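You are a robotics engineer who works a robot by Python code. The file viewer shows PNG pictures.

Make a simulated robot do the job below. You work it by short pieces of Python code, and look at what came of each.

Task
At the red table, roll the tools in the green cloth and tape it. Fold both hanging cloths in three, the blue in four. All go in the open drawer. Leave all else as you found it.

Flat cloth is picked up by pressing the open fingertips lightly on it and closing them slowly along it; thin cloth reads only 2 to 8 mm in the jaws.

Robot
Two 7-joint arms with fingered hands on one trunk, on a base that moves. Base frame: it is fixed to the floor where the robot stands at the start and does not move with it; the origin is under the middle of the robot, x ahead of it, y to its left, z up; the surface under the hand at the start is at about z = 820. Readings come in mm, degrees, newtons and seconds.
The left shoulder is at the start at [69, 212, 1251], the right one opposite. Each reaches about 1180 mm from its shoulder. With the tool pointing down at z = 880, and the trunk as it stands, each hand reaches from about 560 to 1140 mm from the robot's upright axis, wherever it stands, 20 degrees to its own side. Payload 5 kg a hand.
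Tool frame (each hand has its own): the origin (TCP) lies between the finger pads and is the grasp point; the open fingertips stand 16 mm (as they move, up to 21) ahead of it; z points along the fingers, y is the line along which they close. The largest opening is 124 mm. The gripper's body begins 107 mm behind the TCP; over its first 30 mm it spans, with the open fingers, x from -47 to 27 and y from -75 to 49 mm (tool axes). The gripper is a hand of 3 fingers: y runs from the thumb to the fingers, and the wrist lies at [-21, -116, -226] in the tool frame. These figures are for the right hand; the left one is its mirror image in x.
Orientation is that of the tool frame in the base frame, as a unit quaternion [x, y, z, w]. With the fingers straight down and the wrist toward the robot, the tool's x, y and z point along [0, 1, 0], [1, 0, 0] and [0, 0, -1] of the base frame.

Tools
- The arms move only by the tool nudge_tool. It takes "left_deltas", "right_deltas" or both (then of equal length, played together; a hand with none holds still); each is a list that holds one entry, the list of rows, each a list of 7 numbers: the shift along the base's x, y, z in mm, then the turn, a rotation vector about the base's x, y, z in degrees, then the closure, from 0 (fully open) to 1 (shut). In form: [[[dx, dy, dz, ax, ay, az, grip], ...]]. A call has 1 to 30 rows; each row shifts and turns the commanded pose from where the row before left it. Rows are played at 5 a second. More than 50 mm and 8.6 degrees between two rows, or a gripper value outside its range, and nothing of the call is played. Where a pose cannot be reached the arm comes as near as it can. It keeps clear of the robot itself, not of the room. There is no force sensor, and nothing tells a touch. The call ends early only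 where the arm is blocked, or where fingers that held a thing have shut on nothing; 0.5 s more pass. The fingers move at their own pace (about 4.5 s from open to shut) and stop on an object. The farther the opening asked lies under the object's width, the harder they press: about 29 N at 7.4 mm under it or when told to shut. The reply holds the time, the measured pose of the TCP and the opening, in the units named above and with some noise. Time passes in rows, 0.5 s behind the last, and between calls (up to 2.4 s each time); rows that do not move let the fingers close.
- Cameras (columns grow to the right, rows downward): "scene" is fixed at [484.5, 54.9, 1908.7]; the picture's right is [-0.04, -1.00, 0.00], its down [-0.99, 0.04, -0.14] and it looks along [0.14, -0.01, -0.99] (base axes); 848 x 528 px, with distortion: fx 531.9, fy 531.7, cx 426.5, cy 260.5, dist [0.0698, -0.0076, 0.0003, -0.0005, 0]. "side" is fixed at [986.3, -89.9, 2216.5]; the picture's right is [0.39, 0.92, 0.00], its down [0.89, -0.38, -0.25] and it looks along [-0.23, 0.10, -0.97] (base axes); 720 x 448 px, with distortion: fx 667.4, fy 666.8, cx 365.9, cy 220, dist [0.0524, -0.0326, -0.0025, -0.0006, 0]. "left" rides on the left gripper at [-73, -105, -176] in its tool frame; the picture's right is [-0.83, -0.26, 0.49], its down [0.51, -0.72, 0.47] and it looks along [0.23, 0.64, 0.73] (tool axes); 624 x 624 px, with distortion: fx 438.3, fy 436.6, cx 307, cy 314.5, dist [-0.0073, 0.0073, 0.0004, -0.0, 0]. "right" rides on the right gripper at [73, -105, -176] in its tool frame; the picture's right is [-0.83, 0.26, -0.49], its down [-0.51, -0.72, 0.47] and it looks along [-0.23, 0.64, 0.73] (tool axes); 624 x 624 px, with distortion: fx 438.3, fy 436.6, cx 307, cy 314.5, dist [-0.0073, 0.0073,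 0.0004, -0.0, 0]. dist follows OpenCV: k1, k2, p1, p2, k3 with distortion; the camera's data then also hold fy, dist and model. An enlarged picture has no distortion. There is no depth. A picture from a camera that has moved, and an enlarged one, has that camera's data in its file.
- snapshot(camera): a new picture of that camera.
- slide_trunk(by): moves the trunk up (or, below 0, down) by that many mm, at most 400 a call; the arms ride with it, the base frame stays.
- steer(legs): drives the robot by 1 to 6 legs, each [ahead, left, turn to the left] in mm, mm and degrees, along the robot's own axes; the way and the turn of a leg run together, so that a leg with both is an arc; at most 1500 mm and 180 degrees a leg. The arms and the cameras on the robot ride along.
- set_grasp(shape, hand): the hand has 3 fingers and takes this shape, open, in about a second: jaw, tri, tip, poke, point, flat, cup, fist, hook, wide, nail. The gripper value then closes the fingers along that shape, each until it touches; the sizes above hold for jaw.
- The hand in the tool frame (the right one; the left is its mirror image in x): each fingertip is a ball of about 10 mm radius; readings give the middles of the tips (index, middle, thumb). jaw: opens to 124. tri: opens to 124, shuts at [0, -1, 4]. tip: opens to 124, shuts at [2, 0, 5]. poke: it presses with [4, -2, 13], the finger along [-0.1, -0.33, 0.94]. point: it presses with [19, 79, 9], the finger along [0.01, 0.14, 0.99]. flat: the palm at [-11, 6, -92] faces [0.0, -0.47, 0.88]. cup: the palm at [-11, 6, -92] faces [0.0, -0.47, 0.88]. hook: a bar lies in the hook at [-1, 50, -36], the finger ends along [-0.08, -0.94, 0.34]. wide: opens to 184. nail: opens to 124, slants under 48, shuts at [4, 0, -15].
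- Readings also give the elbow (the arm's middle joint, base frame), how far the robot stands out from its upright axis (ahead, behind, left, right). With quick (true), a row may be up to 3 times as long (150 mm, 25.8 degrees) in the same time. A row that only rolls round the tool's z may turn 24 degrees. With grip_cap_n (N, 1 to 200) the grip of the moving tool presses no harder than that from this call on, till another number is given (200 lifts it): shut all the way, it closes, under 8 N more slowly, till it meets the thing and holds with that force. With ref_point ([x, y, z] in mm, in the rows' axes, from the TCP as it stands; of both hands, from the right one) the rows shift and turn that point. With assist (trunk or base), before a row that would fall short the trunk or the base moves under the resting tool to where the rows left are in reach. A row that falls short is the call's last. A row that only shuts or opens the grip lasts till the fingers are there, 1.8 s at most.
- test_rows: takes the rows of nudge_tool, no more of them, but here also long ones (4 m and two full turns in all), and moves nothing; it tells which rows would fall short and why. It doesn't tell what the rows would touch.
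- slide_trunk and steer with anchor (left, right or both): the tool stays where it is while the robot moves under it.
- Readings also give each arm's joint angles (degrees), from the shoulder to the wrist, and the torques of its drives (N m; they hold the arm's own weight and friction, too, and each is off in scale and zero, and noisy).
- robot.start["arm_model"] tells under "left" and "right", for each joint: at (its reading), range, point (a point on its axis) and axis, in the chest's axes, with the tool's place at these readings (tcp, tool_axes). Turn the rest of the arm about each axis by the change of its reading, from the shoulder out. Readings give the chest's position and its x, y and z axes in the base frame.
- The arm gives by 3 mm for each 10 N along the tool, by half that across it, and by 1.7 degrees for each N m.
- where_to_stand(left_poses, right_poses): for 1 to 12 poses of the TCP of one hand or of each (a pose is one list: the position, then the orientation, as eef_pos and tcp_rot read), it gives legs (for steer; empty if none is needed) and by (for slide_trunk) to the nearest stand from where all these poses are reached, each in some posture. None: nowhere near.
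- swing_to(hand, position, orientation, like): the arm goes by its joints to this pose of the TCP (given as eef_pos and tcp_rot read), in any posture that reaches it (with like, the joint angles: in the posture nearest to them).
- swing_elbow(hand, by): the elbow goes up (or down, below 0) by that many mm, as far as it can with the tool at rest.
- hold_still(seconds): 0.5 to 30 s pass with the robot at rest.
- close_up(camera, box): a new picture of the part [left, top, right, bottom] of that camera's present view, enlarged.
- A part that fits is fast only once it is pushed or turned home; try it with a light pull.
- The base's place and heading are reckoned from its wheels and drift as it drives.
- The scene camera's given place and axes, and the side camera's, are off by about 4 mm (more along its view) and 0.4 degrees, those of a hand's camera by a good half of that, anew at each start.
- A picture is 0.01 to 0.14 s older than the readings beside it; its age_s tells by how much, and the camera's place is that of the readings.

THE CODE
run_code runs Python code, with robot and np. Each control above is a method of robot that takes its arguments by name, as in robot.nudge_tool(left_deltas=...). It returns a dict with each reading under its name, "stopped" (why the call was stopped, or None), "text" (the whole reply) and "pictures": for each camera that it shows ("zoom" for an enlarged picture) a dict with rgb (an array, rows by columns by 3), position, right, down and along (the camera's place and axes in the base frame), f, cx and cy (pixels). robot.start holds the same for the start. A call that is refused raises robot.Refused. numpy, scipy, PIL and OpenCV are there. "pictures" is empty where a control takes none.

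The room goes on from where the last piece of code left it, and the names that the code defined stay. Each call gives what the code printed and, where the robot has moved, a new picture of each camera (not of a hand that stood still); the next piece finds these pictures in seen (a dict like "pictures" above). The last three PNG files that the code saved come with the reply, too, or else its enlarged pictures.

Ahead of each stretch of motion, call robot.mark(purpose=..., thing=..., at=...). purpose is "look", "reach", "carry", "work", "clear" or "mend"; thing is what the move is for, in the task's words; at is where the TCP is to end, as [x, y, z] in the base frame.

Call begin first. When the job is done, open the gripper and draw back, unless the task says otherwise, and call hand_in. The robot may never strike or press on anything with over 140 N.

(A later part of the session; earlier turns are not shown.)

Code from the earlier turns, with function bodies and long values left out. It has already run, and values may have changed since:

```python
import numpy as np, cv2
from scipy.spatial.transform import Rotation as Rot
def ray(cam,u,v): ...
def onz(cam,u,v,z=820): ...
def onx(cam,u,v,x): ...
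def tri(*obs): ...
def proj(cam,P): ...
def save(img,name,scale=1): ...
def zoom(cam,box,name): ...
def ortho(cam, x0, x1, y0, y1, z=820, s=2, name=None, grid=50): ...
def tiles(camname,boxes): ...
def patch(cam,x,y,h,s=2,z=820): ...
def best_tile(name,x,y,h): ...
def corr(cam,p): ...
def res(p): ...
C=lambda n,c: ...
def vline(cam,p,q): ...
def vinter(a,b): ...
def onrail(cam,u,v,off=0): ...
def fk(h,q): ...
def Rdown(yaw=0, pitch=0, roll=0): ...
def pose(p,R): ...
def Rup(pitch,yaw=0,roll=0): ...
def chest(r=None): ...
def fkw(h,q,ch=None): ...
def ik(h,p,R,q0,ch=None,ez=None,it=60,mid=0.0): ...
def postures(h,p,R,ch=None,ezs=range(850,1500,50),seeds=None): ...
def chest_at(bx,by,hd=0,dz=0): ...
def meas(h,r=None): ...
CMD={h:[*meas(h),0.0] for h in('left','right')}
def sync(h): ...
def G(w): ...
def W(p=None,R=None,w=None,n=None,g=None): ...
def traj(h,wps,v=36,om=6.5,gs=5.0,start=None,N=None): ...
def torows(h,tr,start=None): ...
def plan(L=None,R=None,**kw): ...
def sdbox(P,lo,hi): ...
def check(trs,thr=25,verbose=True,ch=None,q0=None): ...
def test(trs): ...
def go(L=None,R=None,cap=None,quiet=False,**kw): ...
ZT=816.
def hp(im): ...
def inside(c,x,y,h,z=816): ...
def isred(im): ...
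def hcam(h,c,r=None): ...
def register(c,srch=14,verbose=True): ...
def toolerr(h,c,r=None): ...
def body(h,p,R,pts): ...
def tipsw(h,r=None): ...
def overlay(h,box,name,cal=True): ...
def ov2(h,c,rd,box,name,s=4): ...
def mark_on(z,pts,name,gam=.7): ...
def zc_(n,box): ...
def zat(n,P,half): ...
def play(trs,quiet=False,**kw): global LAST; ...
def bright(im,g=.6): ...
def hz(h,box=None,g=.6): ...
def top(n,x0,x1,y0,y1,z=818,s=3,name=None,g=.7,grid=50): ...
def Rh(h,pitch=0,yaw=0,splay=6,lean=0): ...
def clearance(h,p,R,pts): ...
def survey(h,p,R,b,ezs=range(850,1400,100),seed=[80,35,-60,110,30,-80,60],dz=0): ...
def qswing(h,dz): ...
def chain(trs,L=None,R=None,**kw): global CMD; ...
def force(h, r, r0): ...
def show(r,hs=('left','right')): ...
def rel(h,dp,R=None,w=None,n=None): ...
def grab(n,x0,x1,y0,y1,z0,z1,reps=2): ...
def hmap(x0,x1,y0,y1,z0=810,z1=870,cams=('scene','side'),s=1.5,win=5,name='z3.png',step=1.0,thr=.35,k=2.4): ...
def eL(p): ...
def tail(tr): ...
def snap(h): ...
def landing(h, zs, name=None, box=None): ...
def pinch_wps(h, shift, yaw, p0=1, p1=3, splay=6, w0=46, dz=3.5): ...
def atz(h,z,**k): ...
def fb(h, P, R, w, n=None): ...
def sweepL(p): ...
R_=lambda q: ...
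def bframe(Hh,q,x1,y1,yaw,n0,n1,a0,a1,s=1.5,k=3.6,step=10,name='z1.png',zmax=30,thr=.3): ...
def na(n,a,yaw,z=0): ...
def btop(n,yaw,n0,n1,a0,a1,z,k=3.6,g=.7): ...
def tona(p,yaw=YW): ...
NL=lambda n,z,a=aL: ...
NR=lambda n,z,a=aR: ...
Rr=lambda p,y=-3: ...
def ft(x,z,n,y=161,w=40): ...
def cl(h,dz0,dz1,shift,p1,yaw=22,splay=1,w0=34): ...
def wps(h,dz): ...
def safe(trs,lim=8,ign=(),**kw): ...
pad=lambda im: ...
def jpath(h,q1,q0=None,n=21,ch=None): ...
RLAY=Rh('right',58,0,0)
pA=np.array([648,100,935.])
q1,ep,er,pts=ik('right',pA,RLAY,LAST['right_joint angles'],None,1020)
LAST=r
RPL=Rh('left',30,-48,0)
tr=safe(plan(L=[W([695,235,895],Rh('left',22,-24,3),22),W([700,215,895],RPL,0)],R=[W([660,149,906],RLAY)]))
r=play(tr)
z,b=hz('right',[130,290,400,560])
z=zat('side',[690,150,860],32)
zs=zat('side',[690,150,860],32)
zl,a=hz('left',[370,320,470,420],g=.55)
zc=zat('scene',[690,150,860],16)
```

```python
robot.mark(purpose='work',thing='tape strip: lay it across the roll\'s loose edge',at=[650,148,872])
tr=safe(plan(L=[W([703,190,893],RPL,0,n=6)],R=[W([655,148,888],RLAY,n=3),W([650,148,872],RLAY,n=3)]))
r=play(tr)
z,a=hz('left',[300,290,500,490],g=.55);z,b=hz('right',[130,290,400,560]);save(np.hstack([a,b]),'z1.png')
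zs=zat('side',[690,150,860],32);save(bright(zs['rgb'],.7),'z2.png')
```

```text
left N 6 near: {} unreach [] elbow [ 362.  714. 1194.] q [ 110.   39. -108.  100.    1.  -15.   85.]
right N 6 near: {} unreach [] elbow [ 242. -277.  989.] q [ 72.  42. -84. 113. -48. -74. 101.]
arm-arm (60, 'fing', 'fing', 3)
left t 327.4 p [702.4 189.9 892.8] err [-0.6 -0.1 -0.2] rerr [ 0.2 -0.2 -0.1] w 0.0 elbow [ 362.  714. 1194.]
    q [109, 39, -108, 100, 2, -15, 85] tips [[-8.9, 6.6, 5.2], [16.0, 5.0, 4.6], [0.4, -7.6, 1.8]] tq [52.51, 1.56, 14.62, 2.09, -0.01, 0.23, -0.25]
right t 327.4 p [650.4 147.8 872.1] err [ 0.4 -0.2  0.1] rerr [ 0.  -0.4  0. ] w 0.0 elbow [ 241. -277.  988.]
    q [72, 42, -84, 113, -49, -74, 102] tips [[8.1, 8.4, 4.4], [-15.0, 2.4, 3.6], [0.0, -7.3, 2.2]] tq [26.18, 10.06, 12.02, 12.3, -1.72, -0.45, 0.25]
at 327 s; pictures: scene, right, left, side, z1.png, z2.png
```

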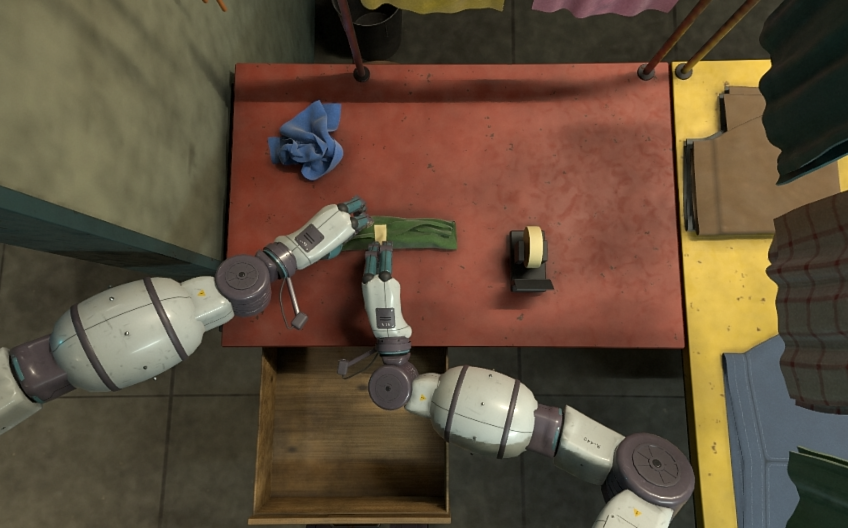

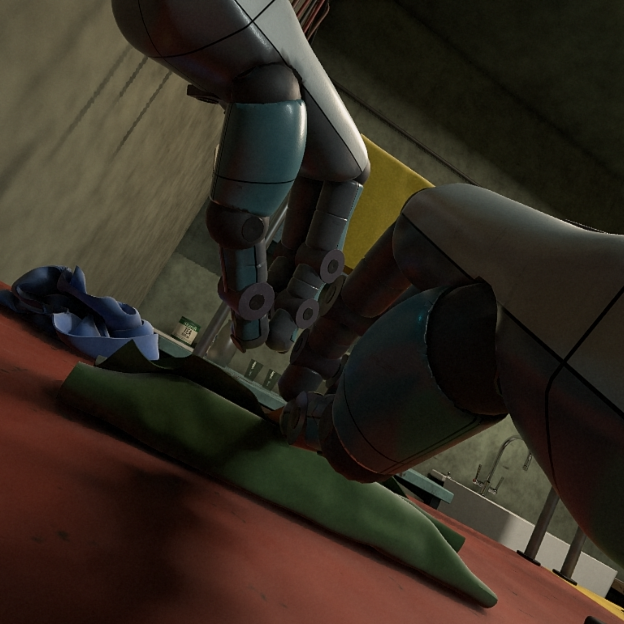

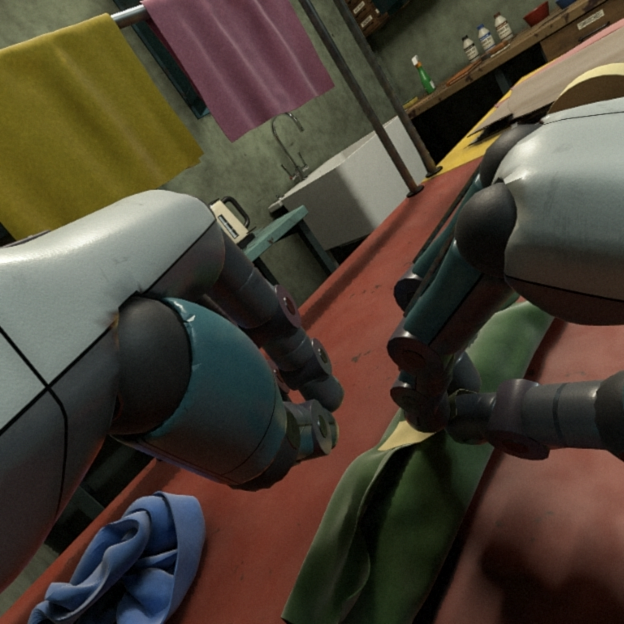

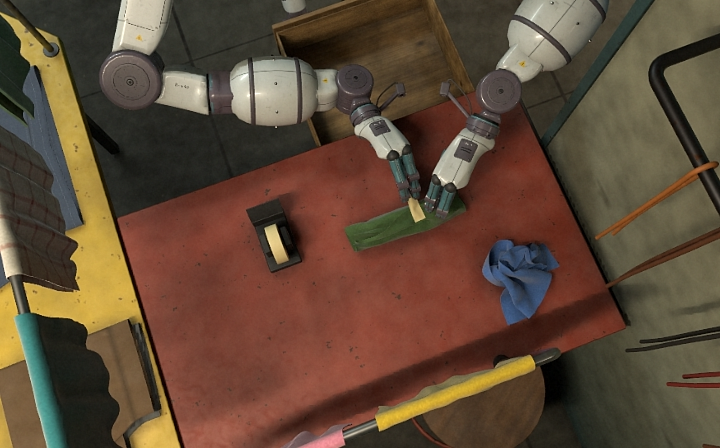

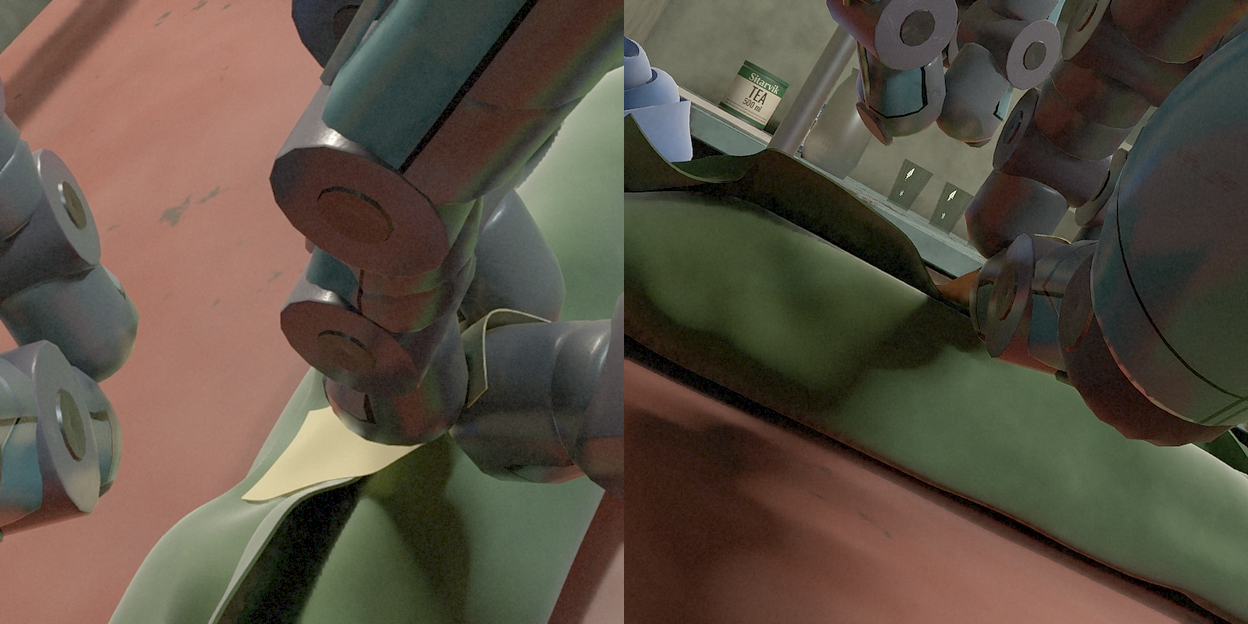

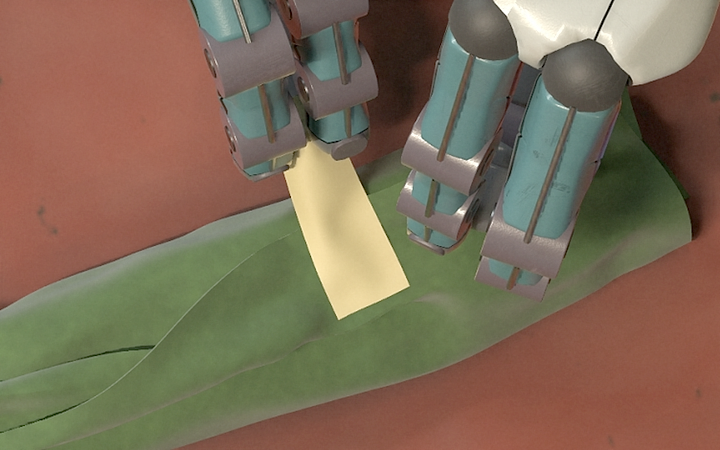

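```python
a=btop('scene',0,630,750,-220,-70,850,k=4.2); b=btop('side',0,630,750,-220,-70,850,k=4.2)
save(np.hstack([a,b]),'z2.png')
zc=zat('scene',[690,150,860],16);save(bright(zc['rgb'],.7),'z1.png')
print(tipsw('left').round(1),tipsw('right').round(1))
Hh,q,im=hmap(645,745,70,220,k=6,win=2.5,thr=.3,z0=810,z1=870,name='z3.png')
```

```text
[[701.3 177.8 891.6]
 [718.7 195.7 891.4]
 [698.9 194.4 887.4]] [[658.5 155.9 877. ]
 [654.7 132.8 872.3]
 [648.5 147.8 864.7]]
at 327 s; pictures: z2.png, z1.png, z3.png
```

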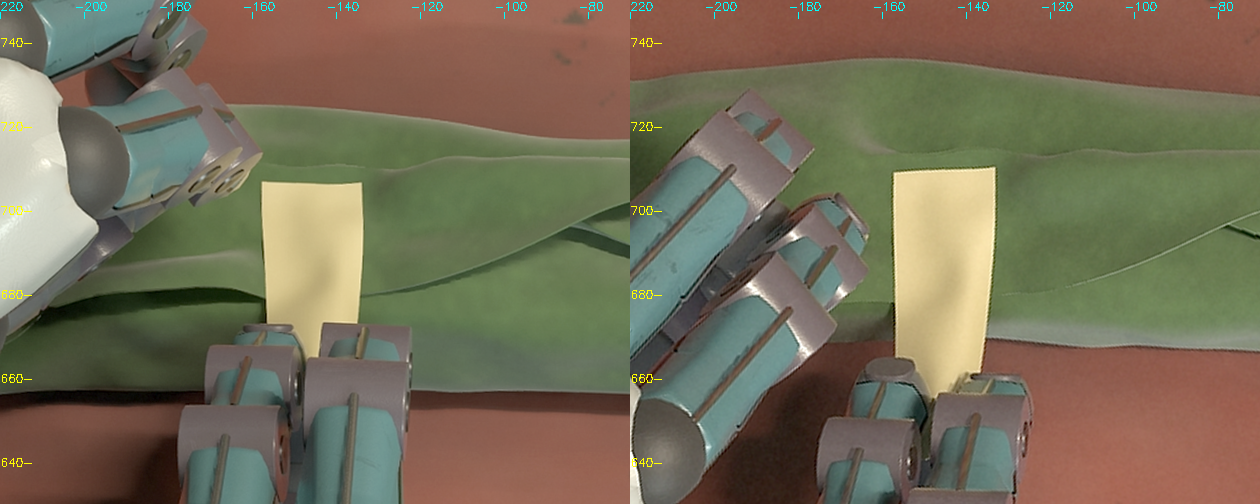

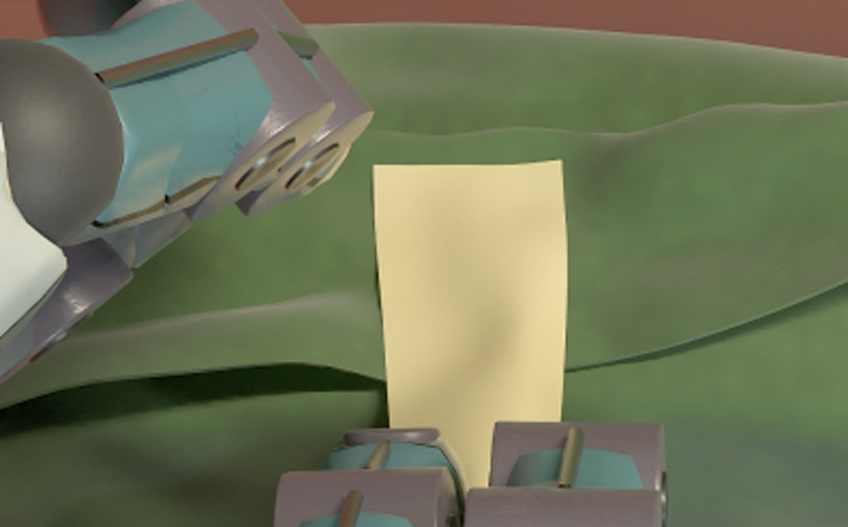

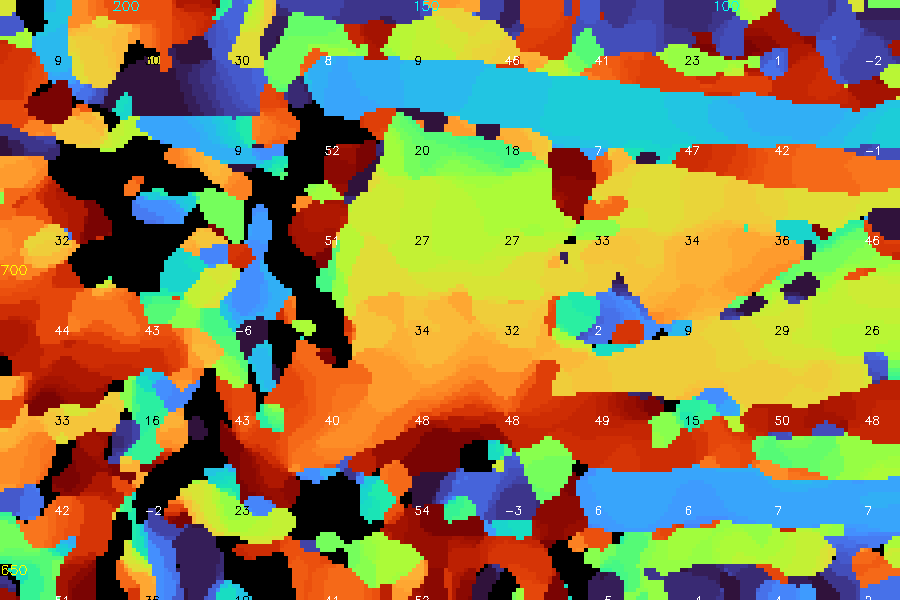

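```python
zl,a=hz('left',[300,290,500,490],g=.55)
for zz in(838,841,844):print(onz(zl,242,497,zz).round(1),onz(zl,309,411,zz).round(1))
zs=zat('side',[690,150,860],32)
print(tri((zl,242,497),(zs,409,287)),tri((zl,309,411),(zs,339,319)))
```

```text
[711.4 166.7 838. ] [708.1 145.7 838. ]
[708.  168.8 841. ] [704.7 148.1 841. ]
[704.5 170.8 844. ] [701.3 150.5 844. ]
(array([709.2, 163. , 837.7]), [4.3, 4.3]) (array([709.6, 139.5, 834.5]), [4.1, 4.1])
at 327 s; pictures: 678_zoom.png, 679_zoom.png
```

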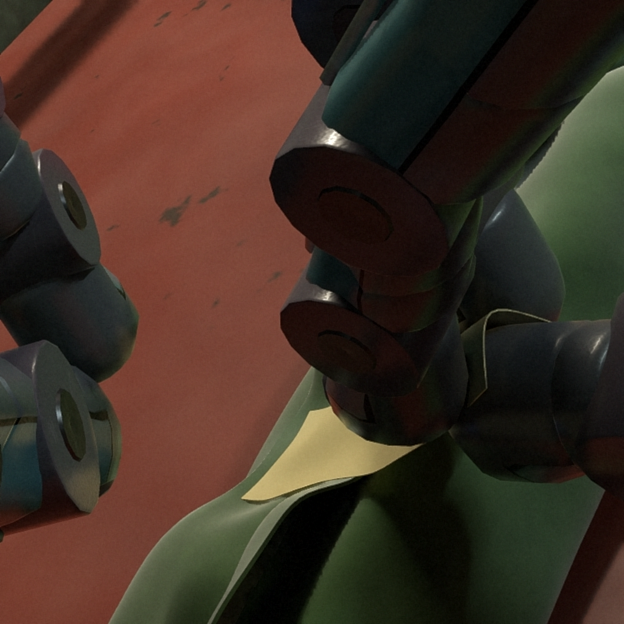

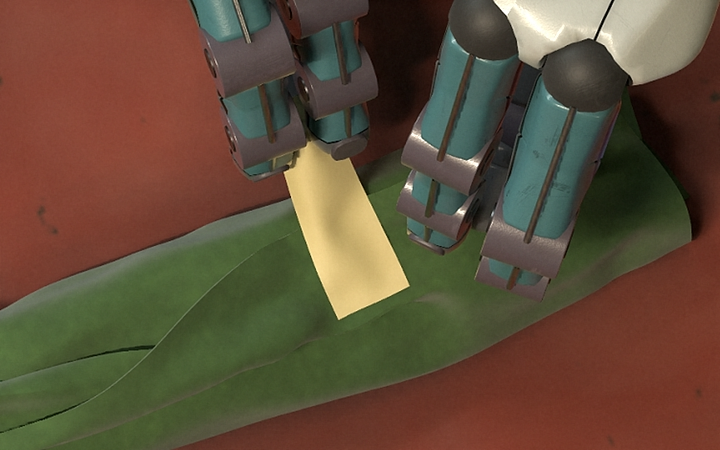

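```python
tr=safe(plan(R=[W([655,148,874],Rh('right',60,0,0),n=2.5),W([662,148,872],Rh('right',62,0,0),n=2.5)]))
r=play(tr)
z,a=hz('left',[300,290,500,490],g=.55);z,b=hz('right',[130,290,400,560]);save(np.hstack([a,b]),'z1.png')
a=btop('scene',0,630,750,-220,-70,846,k=4.2); b=btop('side',0,630,750,-220,-70,846,k=4.2)
save(np.hstack([a,b]),'z2.png')
```

```text
right N 5 near: {'table': (23, 'wrist', 4)} unreach [] elbow [ 244. -270.  983.] q [ 71.  41. -85. 110. -53. -73. 104.]
arm-arm (57, 'fing', 'fing', 4)
right t 328.9 p [662.6 147.  871.9] err [ 0.6 -1.  -0.1] rerr [-0.3  0.1  0.1] w 0.0 elbow [ 242. -271.  983.]
    q [71, 41, -84, 110, -53, -73, 104] tips [[8.1, 8.4, 4.4], [-15.0, 2.4, 3.6], [0.0, -7.3, 2.2]] tq [26.7, 9.77, 11.9, 12.89, -1.75, -0.43, 0.29]
at 329 s; pictures: scene, right, side, z1.png, z2.png
```

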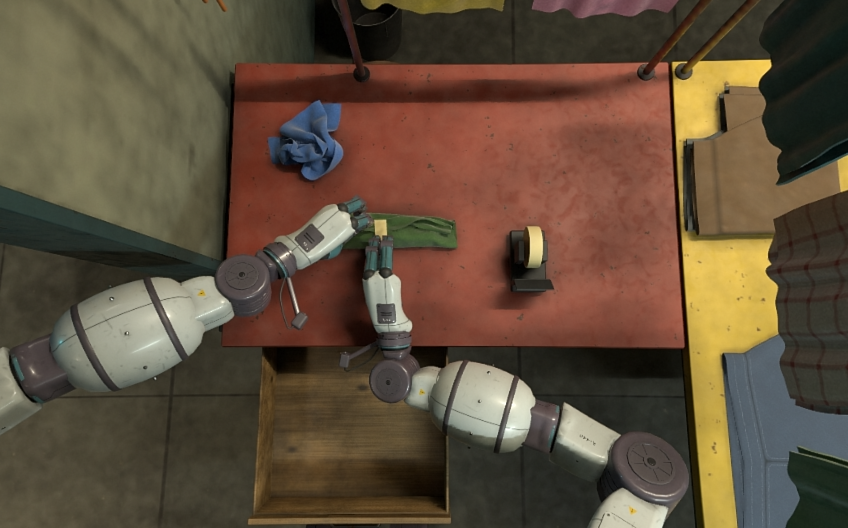

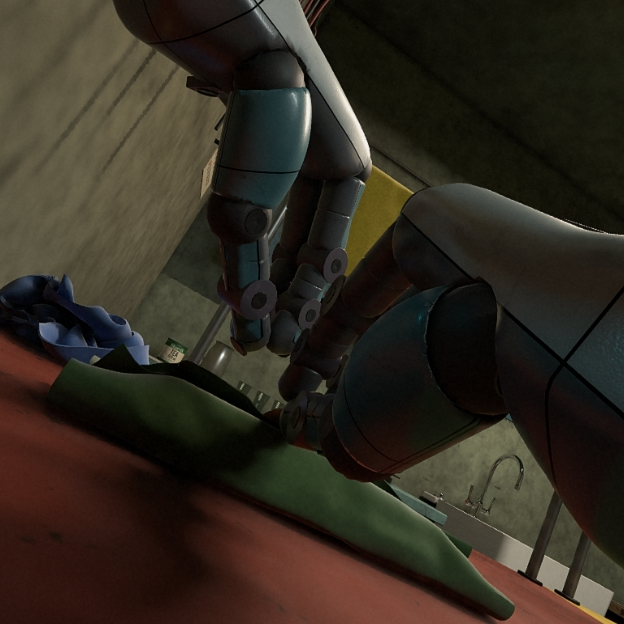

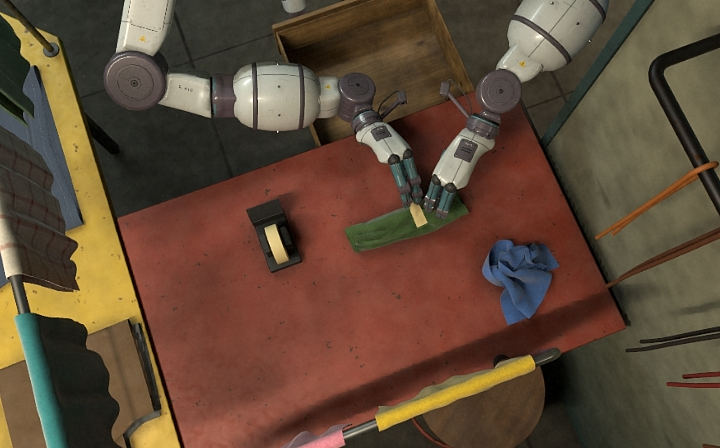

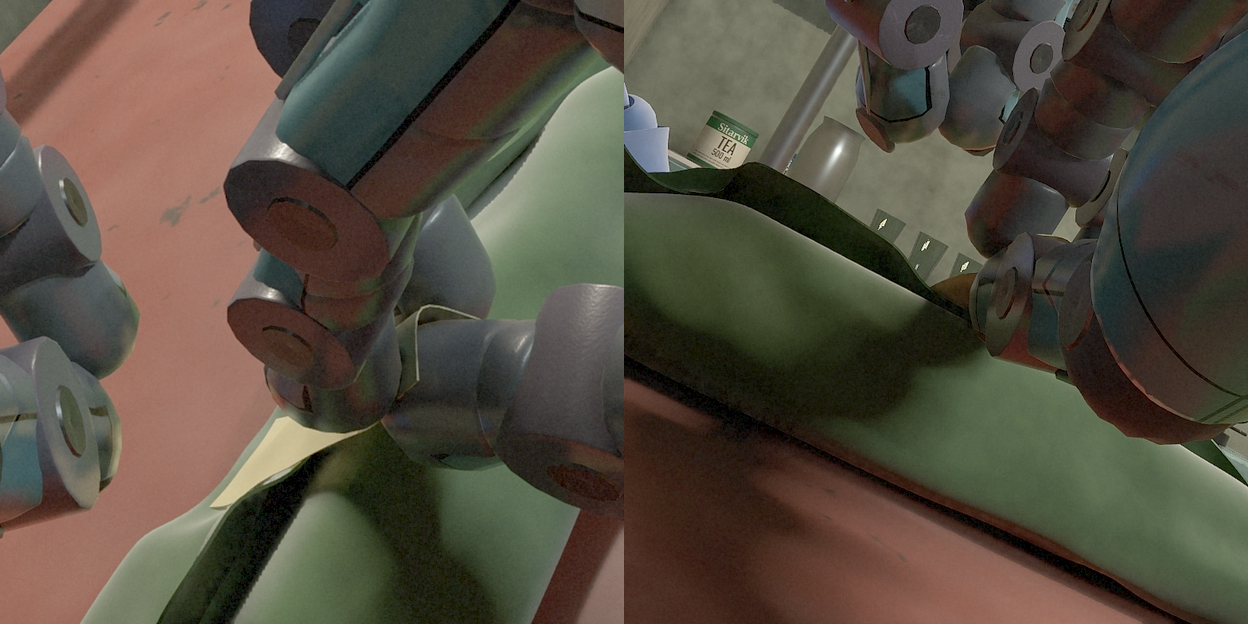

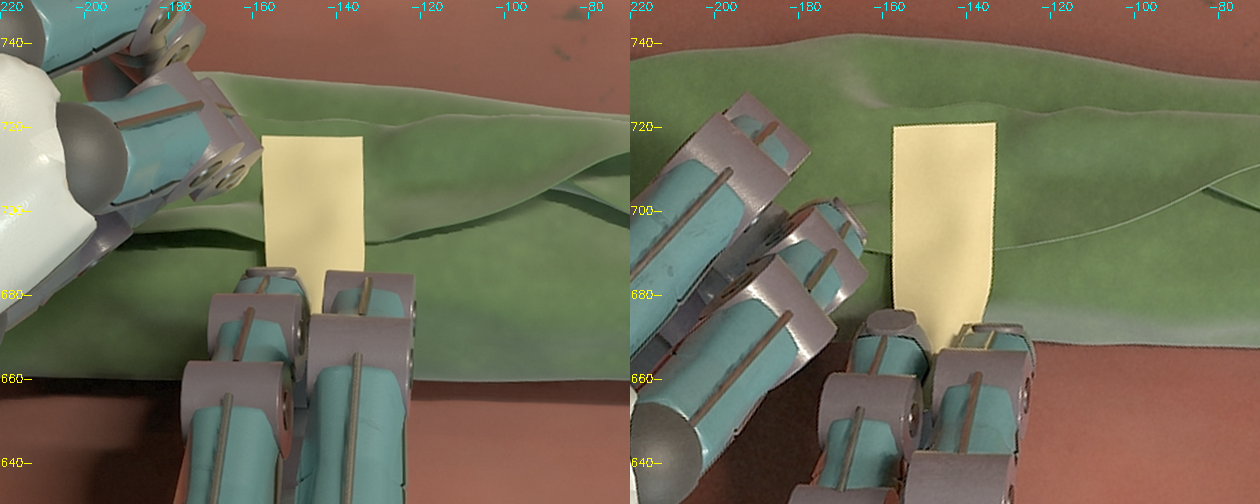

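```python
robot.mark(purpose='work',thing='tape strip: press it on the roll',at=[708,152,850])
tr=safe(plan(L=[W([709,160,880],RPL,0,n=4),W([709,152.5,862],RPL,0,n=3),W([708.5,152.5,851],RPL,0,n=4)],R=[W([658,147,868],Rh('right',58,0,0),n=5),W([655,147,851],Rh('right',52,0,0),n=6)]))
r=play(tr)
z,a=hz('left',[260,320,460,520],g=.55);z,b=hz('right',[130,260,400,530],g=.5);save(np.hstack([a,b]),'z1.png')
zs=zat('side',[695,150,850],30);save(bright(zs['rgb'],.7),'z2.png')
```

```text
left N 11 near: {} unreach [] elbow [ 375.  681. 1152.] q [ 104.   34. -105.   95.   -2.  -16.   85.]
right N 11 near: {'table': (24, 'wrist', 0)} unreach [] elbow [ 244. -276.  990.] q [ 72.  42. -84. 113. -41. -72.  99.]
arm-arm (19, 'palm', 'fing', 10)
left t 331.6 p [707.8 152.5 851.3] err [-0.7  0.   0.3] rerr [ 0.2 -0.2 -0.1] w 0.0 elbow [ 376.  680. 1155.]
    q [104, 34, -106, 95, -2, -16, 86] tips [[-10.3, 6.1, 6.0], [15.3, 3.2, 4.9], [0.6, -3.2, 1.1]] tq [52.18, 1.34, 13.65, 2.51, 0.01, 0.24, -0.26]
right t 331.6 p [655.6 146.7 852.4] err [ 0.6 -0.3  1.4] rerr [ 0.1 -0.2  0.2] w 0.0 elbow [ 246. -277.  993.]
    q [73, 42, -84, 113, -41, -72, 100] tips [[8.0, 8.9, 3.5], [-16.4, 3.2, 3.9], [0.0, -7.3, 2.2]] tq [24.35, 9.89, 11.34, 10.64, -0.92, -0.23, 0.21]
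at 332 s; pictures: scene, right, left, side, z1.png, z2.png
```

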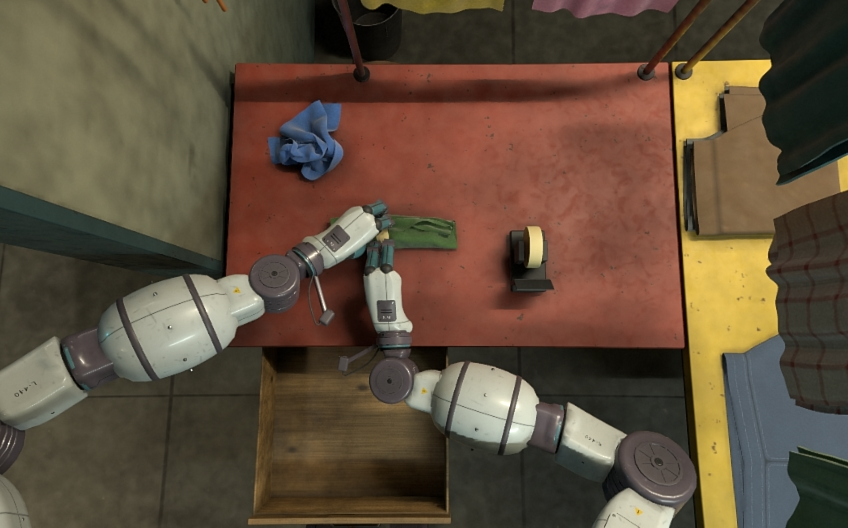

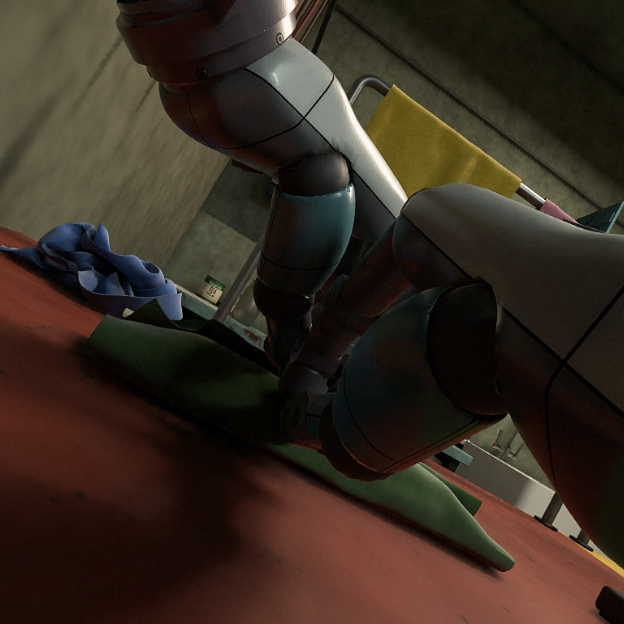

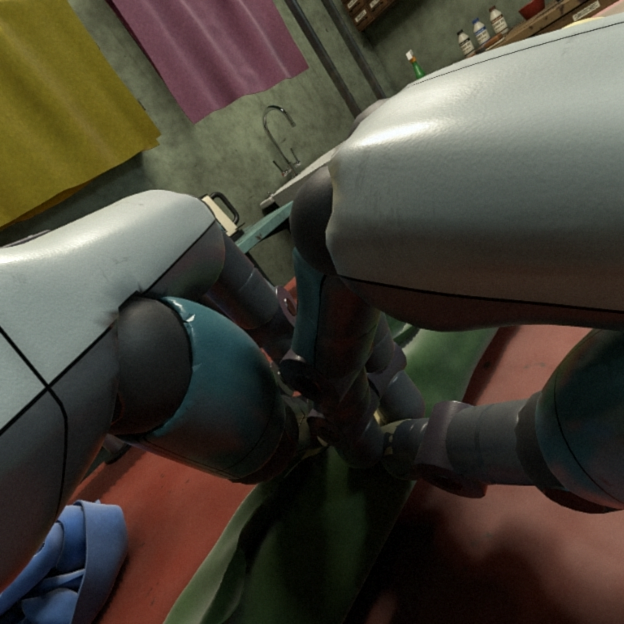

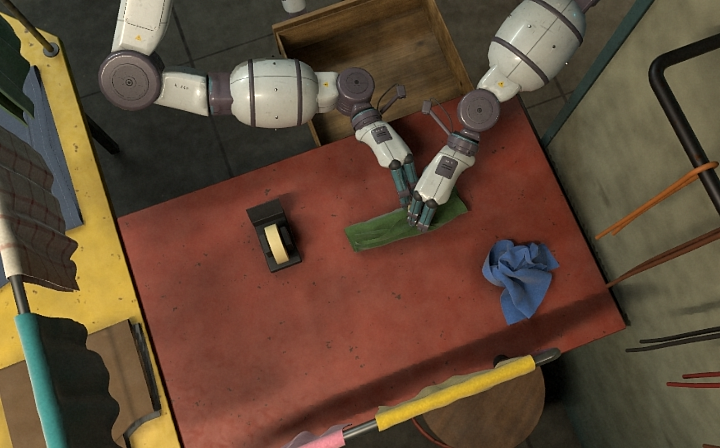

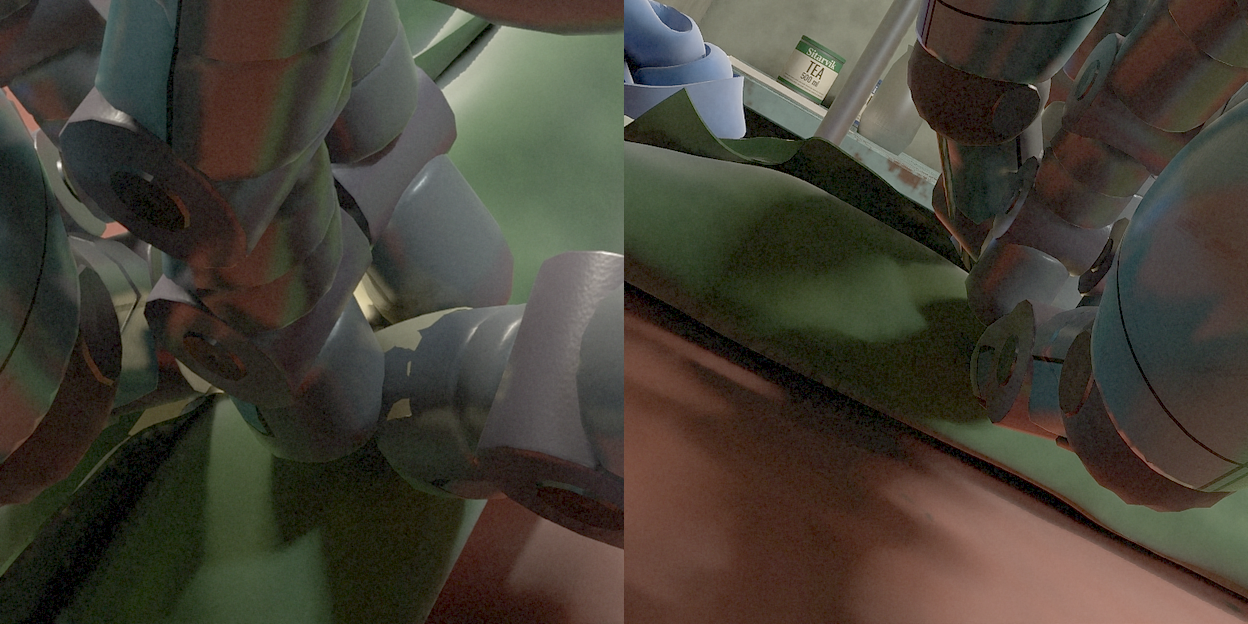

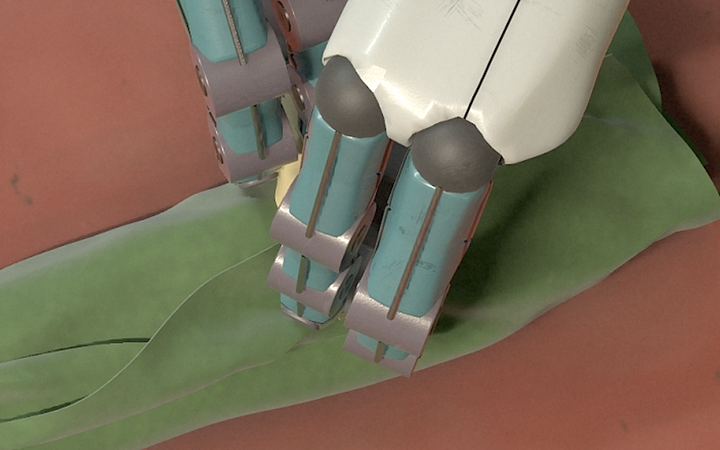

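```python
tr=safe(plan(L=[rel('left',[0,0,-3.5],n=3),W(None,n=7)],R=[W([654,147,853],Rh('right',50,0,0),8,n=3),W([644,147,856],Rh('right',46,0,0),16,n=3),W([626,147,862],Rh('right',40,0,0),16,n=4)]))
r=play(tr)
z,a=hz('left',[260,350,460,550],g=.5);z,b=hz('right',[130,260,400,530],g=.5);save(np.hstack([a,b]),'z1.png')
zs=zat('side',[680,150,850],30);save(bright(zs['rgb'],.7),'z2.png')
```

```text
left N 10 near: {} unreach [] elbow [ 375.  680. 1151.] q [ 104.   34. -105.   95.   -3.  -16.   86.]
right N 10 near: {} unreach [] elbow [ 250. -290. 1015.] q [ 75.  44. -83. 120. -23. -74.  91.]
arm-arm (17, 'palm', 'fing', 3)
left t 336.5 p [708.6 152.5 849.6] err [0.1 0.  2.1] rerr [ 0.2 -0.2 -0.1] w 0.0 elbow [ 375.  680. 1153.]
    q [104, 34, -105, 95, -3, -16, 86] tips [[-8.8, 6.8, 5.1], [15.3, 3.2, 4.9], [0.6, -3.2, 1.1]] tq [50.04, 1.26, 12.68, 3.29, 0.22, 0.28, -0.33]
right t 336.5 p [627.  146.1 863.3] err [ 1.  -0.9  1.3] rerr [ 0.2 -0.2  0.1] w 15.6 elbow [ 250. -292. 1016.]
    q [75, 44, -83, 120, -24, -74, 91] tips [[8.0, 18.1, 5.7], [-14.7, 17.3, 5.3], [-0.3, -18.6, 3.8]] tq [26.6, 9.24, 11.37, 11.26, -1.94, 0.07, 0.3]
at 337 s; pictures: scene, right, side, z1.png, z2.png
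```

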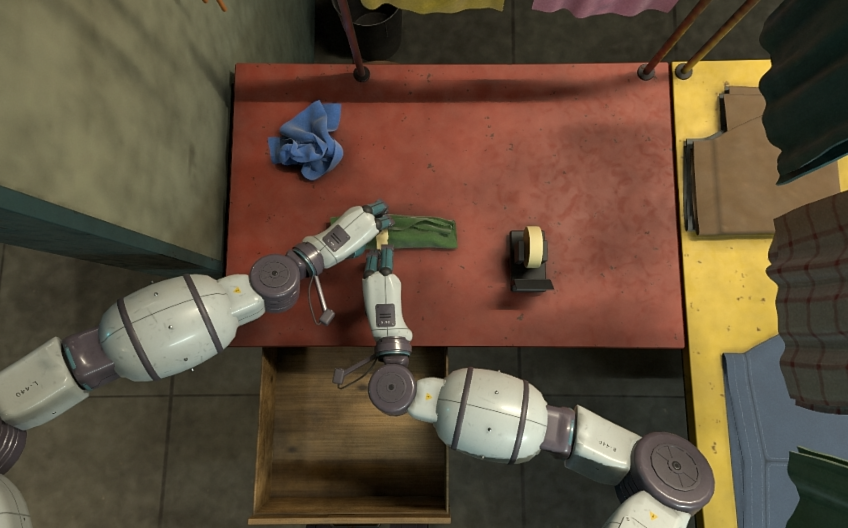

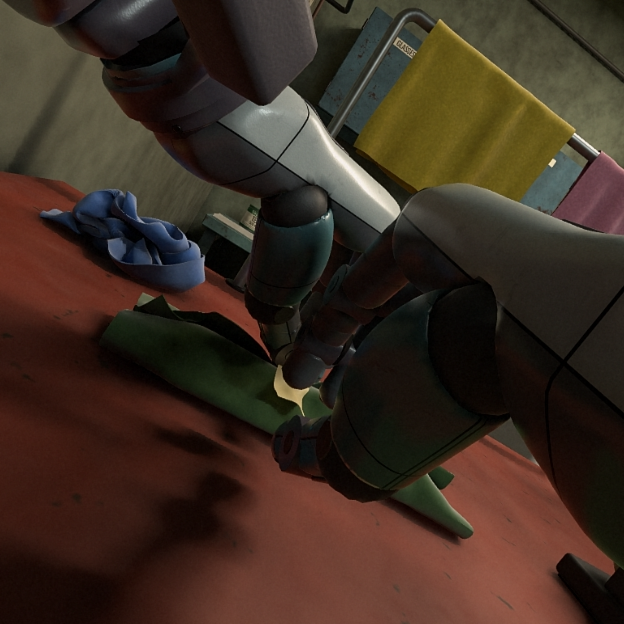

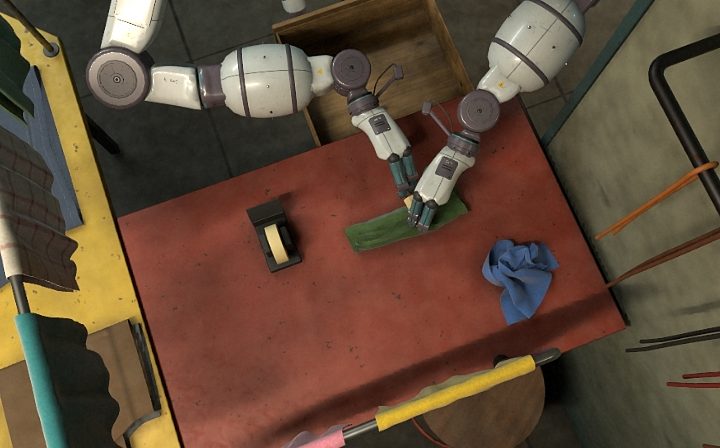

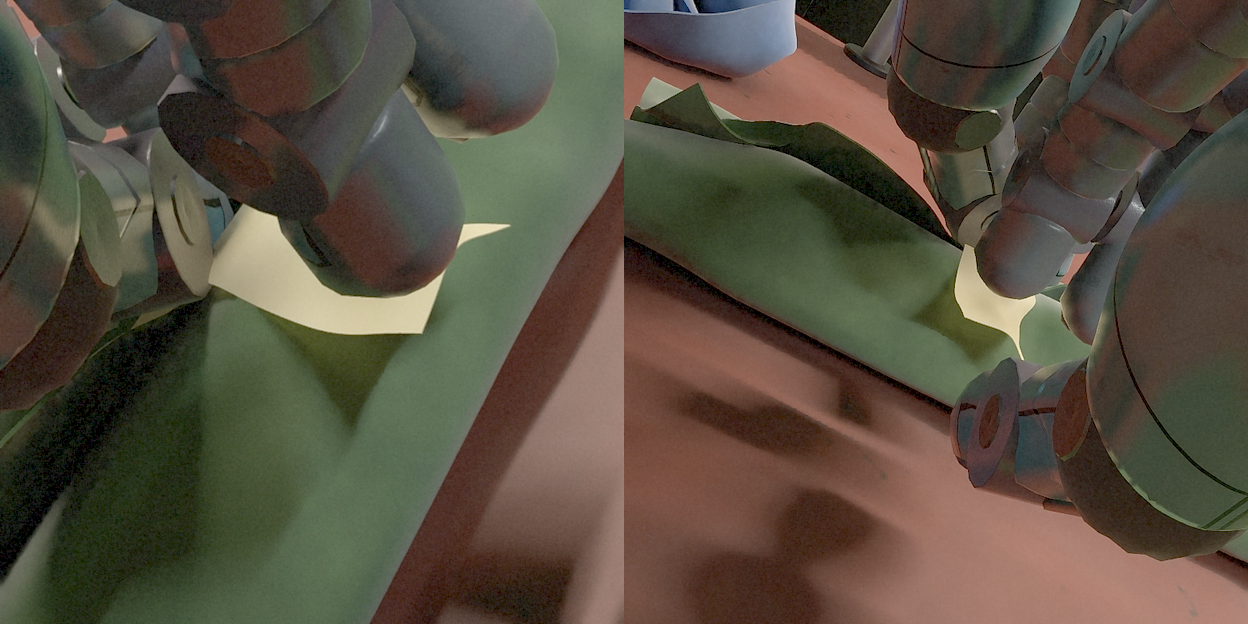

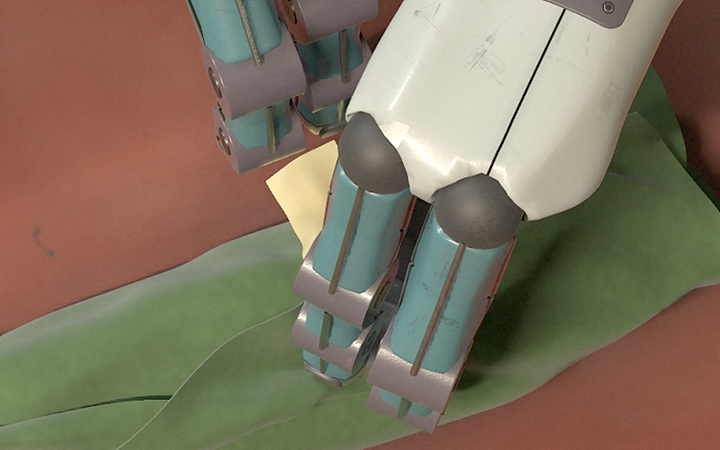

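```python
Hh,q,im=hmap(640,745,60,150,k=7,win=2.5,thr=.3,z0=810,z1=870,name='z3.png')
for y in(80,95,110,120):
    print(y,[ (x,int(Hh[int((745-x)*1.5),int((150-y)*1.5)]-ZT) if q[int((745-x)*1.5),int((150-y)*1.5)]>.4 else None) for x in range(660,741,4)])
zs=zat('side',[680,150,850],30);zr,b=hz('right',[130,260,400,530],g=.5);zl,_=hz('left',[260,350,460,550],g=.5)
print(tri((zs,265,181),(zr,400,360)))
zc=zat('scene',[675,145,845],14);save(bright(zc['rgb'],.7),'z1.png')
```

```text
80 [(660, 8), (664, 8), (668, 22), (672, 22), (676, 51), (680, 51), (684, 30), (688, 29), (692, 24), (696, 24), (700, 26), (704, 8), (708, 42), (712, 51), (716, 29), (720, 9), (724, 35), (728, 12), (732, 12), (736, 0), (740, -3)]
95 [(660, 6), (664, 6), (668, 7), (672, None), (676, 53), (680, 31), (684, 32), (688, 31), (692, 28), (696, 27), (700, 41), (704, 33), (708, 33), (712, 14), (716, 30), (720, 29), (724, 40), (728, 14), (732, 13), (736, 33), (740, 29)]
110 [(660, 8), (664, 8), (668, 33), (672, 23), (676, 23), (680, None), (684, 34), (688, 36), (692, 29), (696, 28), (700, 29), (704, 27), (708, 25), (712, None), (716, 29), (720, 29), (724, -2), (728, 13), (732, 12), (736, 13), (740, 13)]
120 [(660, 8), (664, 8), (668, 54), (672, 54), (676, 11), (680, 13), (684, 16), (688, None), (692, 29), (696, 5), (700, 2), (704, -1), (708, 25), (712, None), (716, None), (720, None), (724, None), (728, 11), (732, 11), (736, 11), (740, 16)]
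(array([655. , 132. , 845.8]), [1.6, 1.6])
at 339 s; pictures: z3.png, z1.png
```

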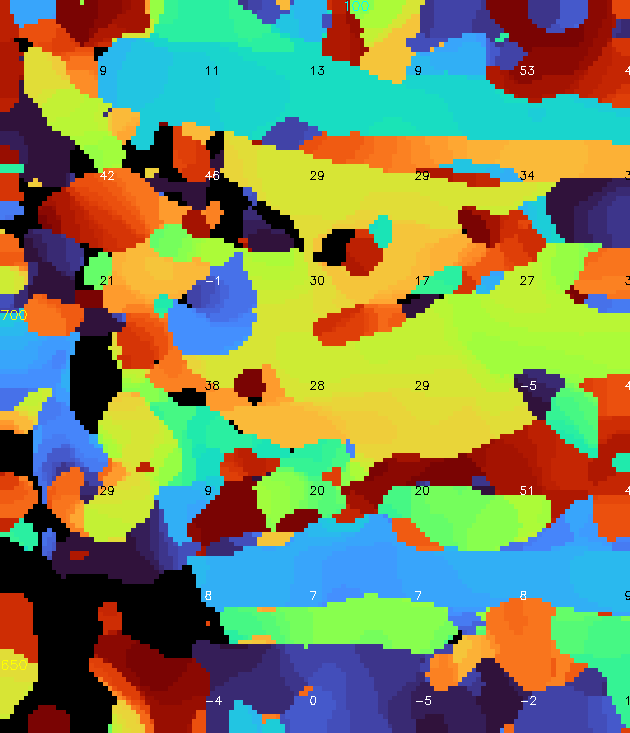

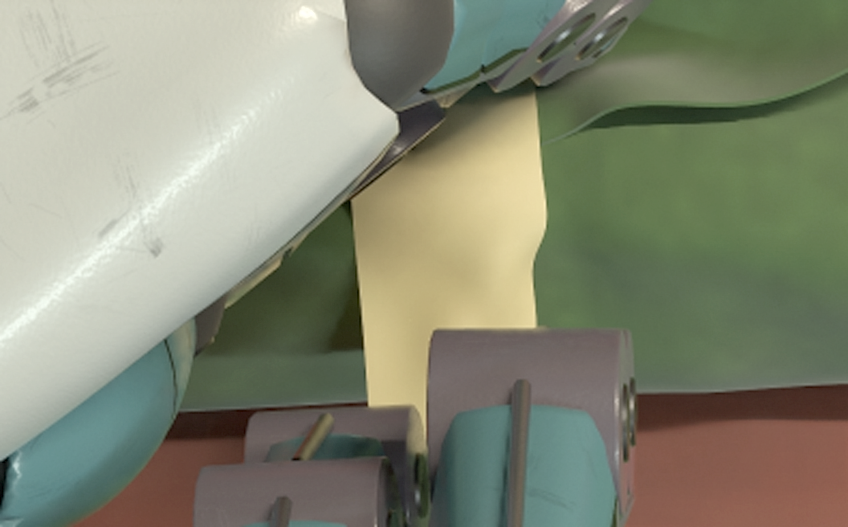

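```python
def idx(P,pit,w=0,n=None):
    R=Rh('right',pit,0,0);return W(np.array(P,float)-R@np.array([8,8.4+w/2,4.4]),R,w,n)
tr=safe(plan(R=[idx([655,147,878],38,6,n=3),idx([669,147,864],36,0,n=3),idx([671,147,851],35,0,n=3),idx([667,147,841],32,0,n=3),idx([662.5,147,833.5],27,0,n=3),idx([665,147,833.5],27,0,n=2),W(None,n=1)]))
r=play(tr)
z,a=hz('left',[260,350,460,550],g=.5);z,b=hz('right',[130,260,400,530],g=.5);save(np.hstack([a,b]),'z1.png')
```

```text
right N 18 near: {} unreach [] elbow [ 271. -284. 1035.] q [ 80.  43. -81. 114.  -5. -70.  85.]
arm-arm (8, 'fing', 'fing', 17)
right t 344.9 p [654.8 138.9 844.4] err [-0.7 -0.1 10.8] rerr [ 0.2 -1.   0. ] w 0.0 elbow [ 271. -287. 1037.]
    q [80, 44, -81, 115, -5, -70, 85] tips [[7.7, 7.4, 6.1], [-15.2, 1.5, 3.5], [-0.9, -3.9, 2.7]] tq [20.16, 9.78, 7.14, 2.9, 1.58, -0.42, -0.16]
at 345 s; pictures: scene, right, side, z1.png
```

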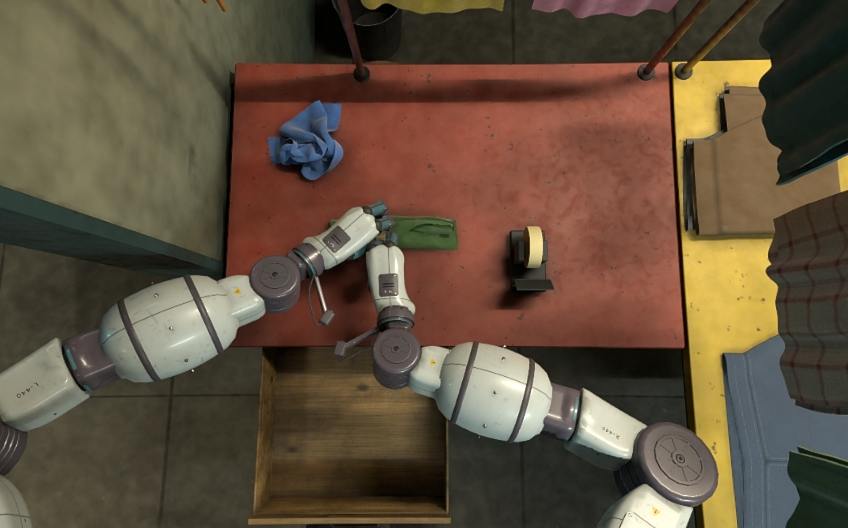

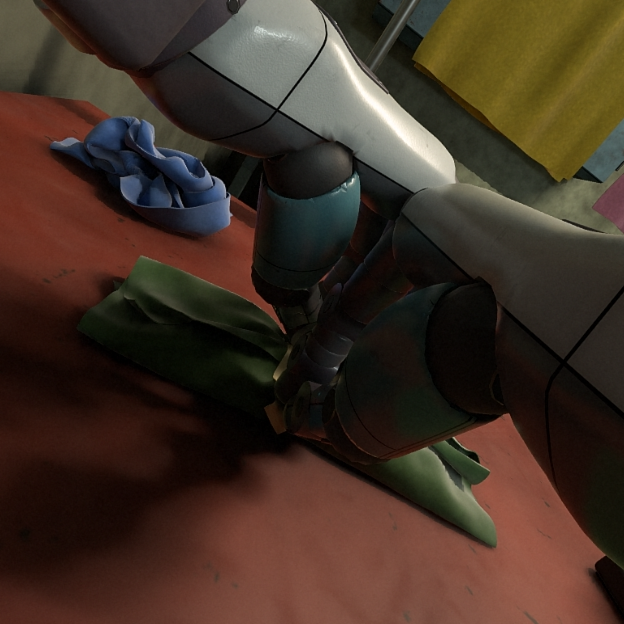

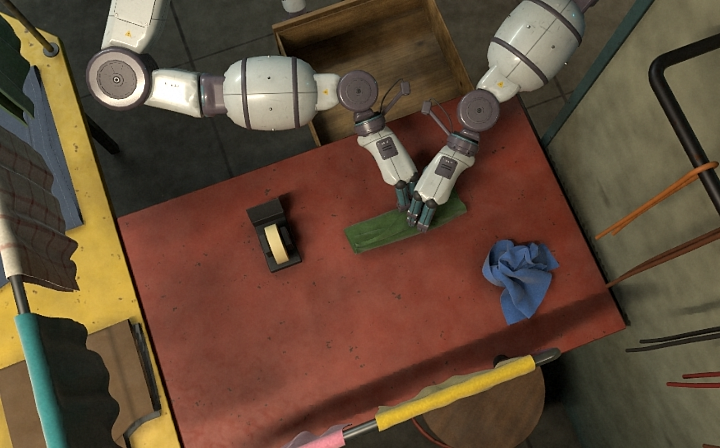

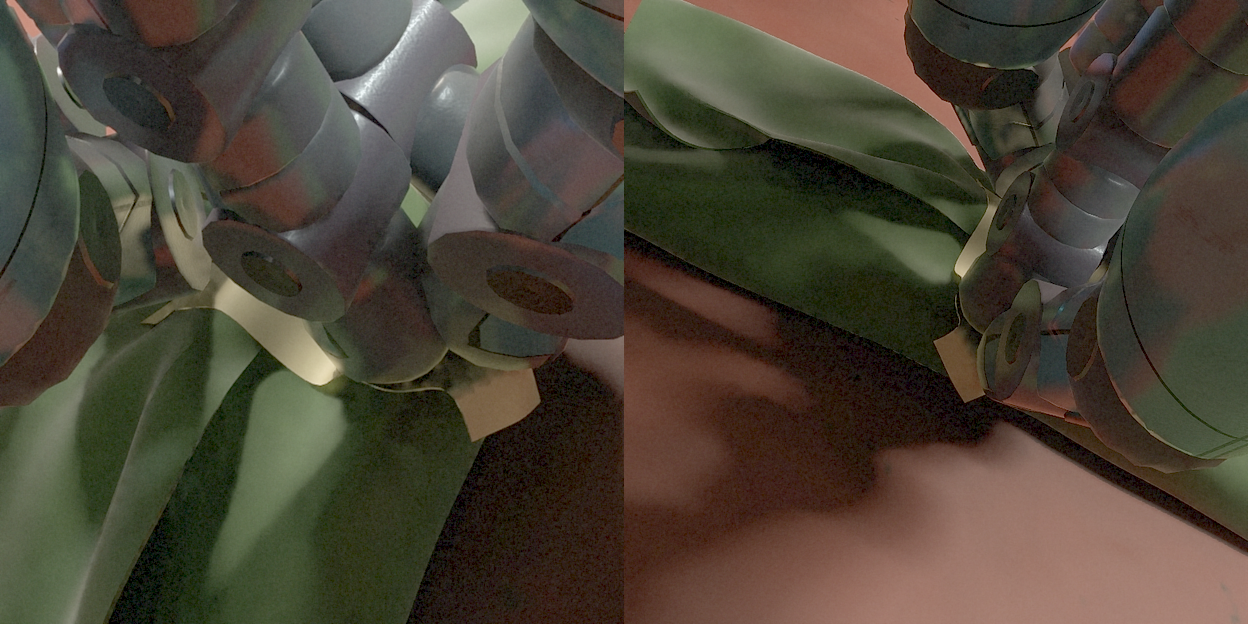

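```python
tr=safe(plan(R=[W([654,139,850],Rh('right',27,0,0),0,n=2),W([640,136,868],Rh('right',27,0,0),8,n=3),W([622,130,872],Rh('right',27,0,0),16,n=2)]))
r=play(tr)
z,a=hz('left',[260,350,460,550],g=.5);z,b=hz('right',[130,260,400,530],g=.5);save(np.hstack([a,b]),'z1.png')
zc=zat('scene',[675,145,845],14);save(bright(zc['rgb'],.7),'z2.png')
```

```text
right N 7 near: {} unreach [] elbow [ 259. -304. 1051.] q [ 80.  47. -80. 122.  -3. -74.  84.]
arm-arm (7, 'fing', 'fing', 0)
Traceback (most recent call last):
  File "code180", line 1, in <module>
    tr=safe(plan(R=[W([654,139,850],Rh('right',27,0,0),0,n=2),W([640,136,868],Rh('right',27,0,0),8,n=3),W([622,130,872],Rh('right',27,0,0),16,n=2)]))
  File "code163", line 8, in safe
    if bad or aa<8 or re.search(r'unreach \[\d',s): raise RuntimeError(f'not safe {bad} {aa}')
                                                    ^^^^^^^^^^^^^^^^^^^^^^^^^^^^^^^^^^^^^^^^^^
RuntimeError: not safe [] 7
at 345 s; pictures: none, as the robot has not moved
```

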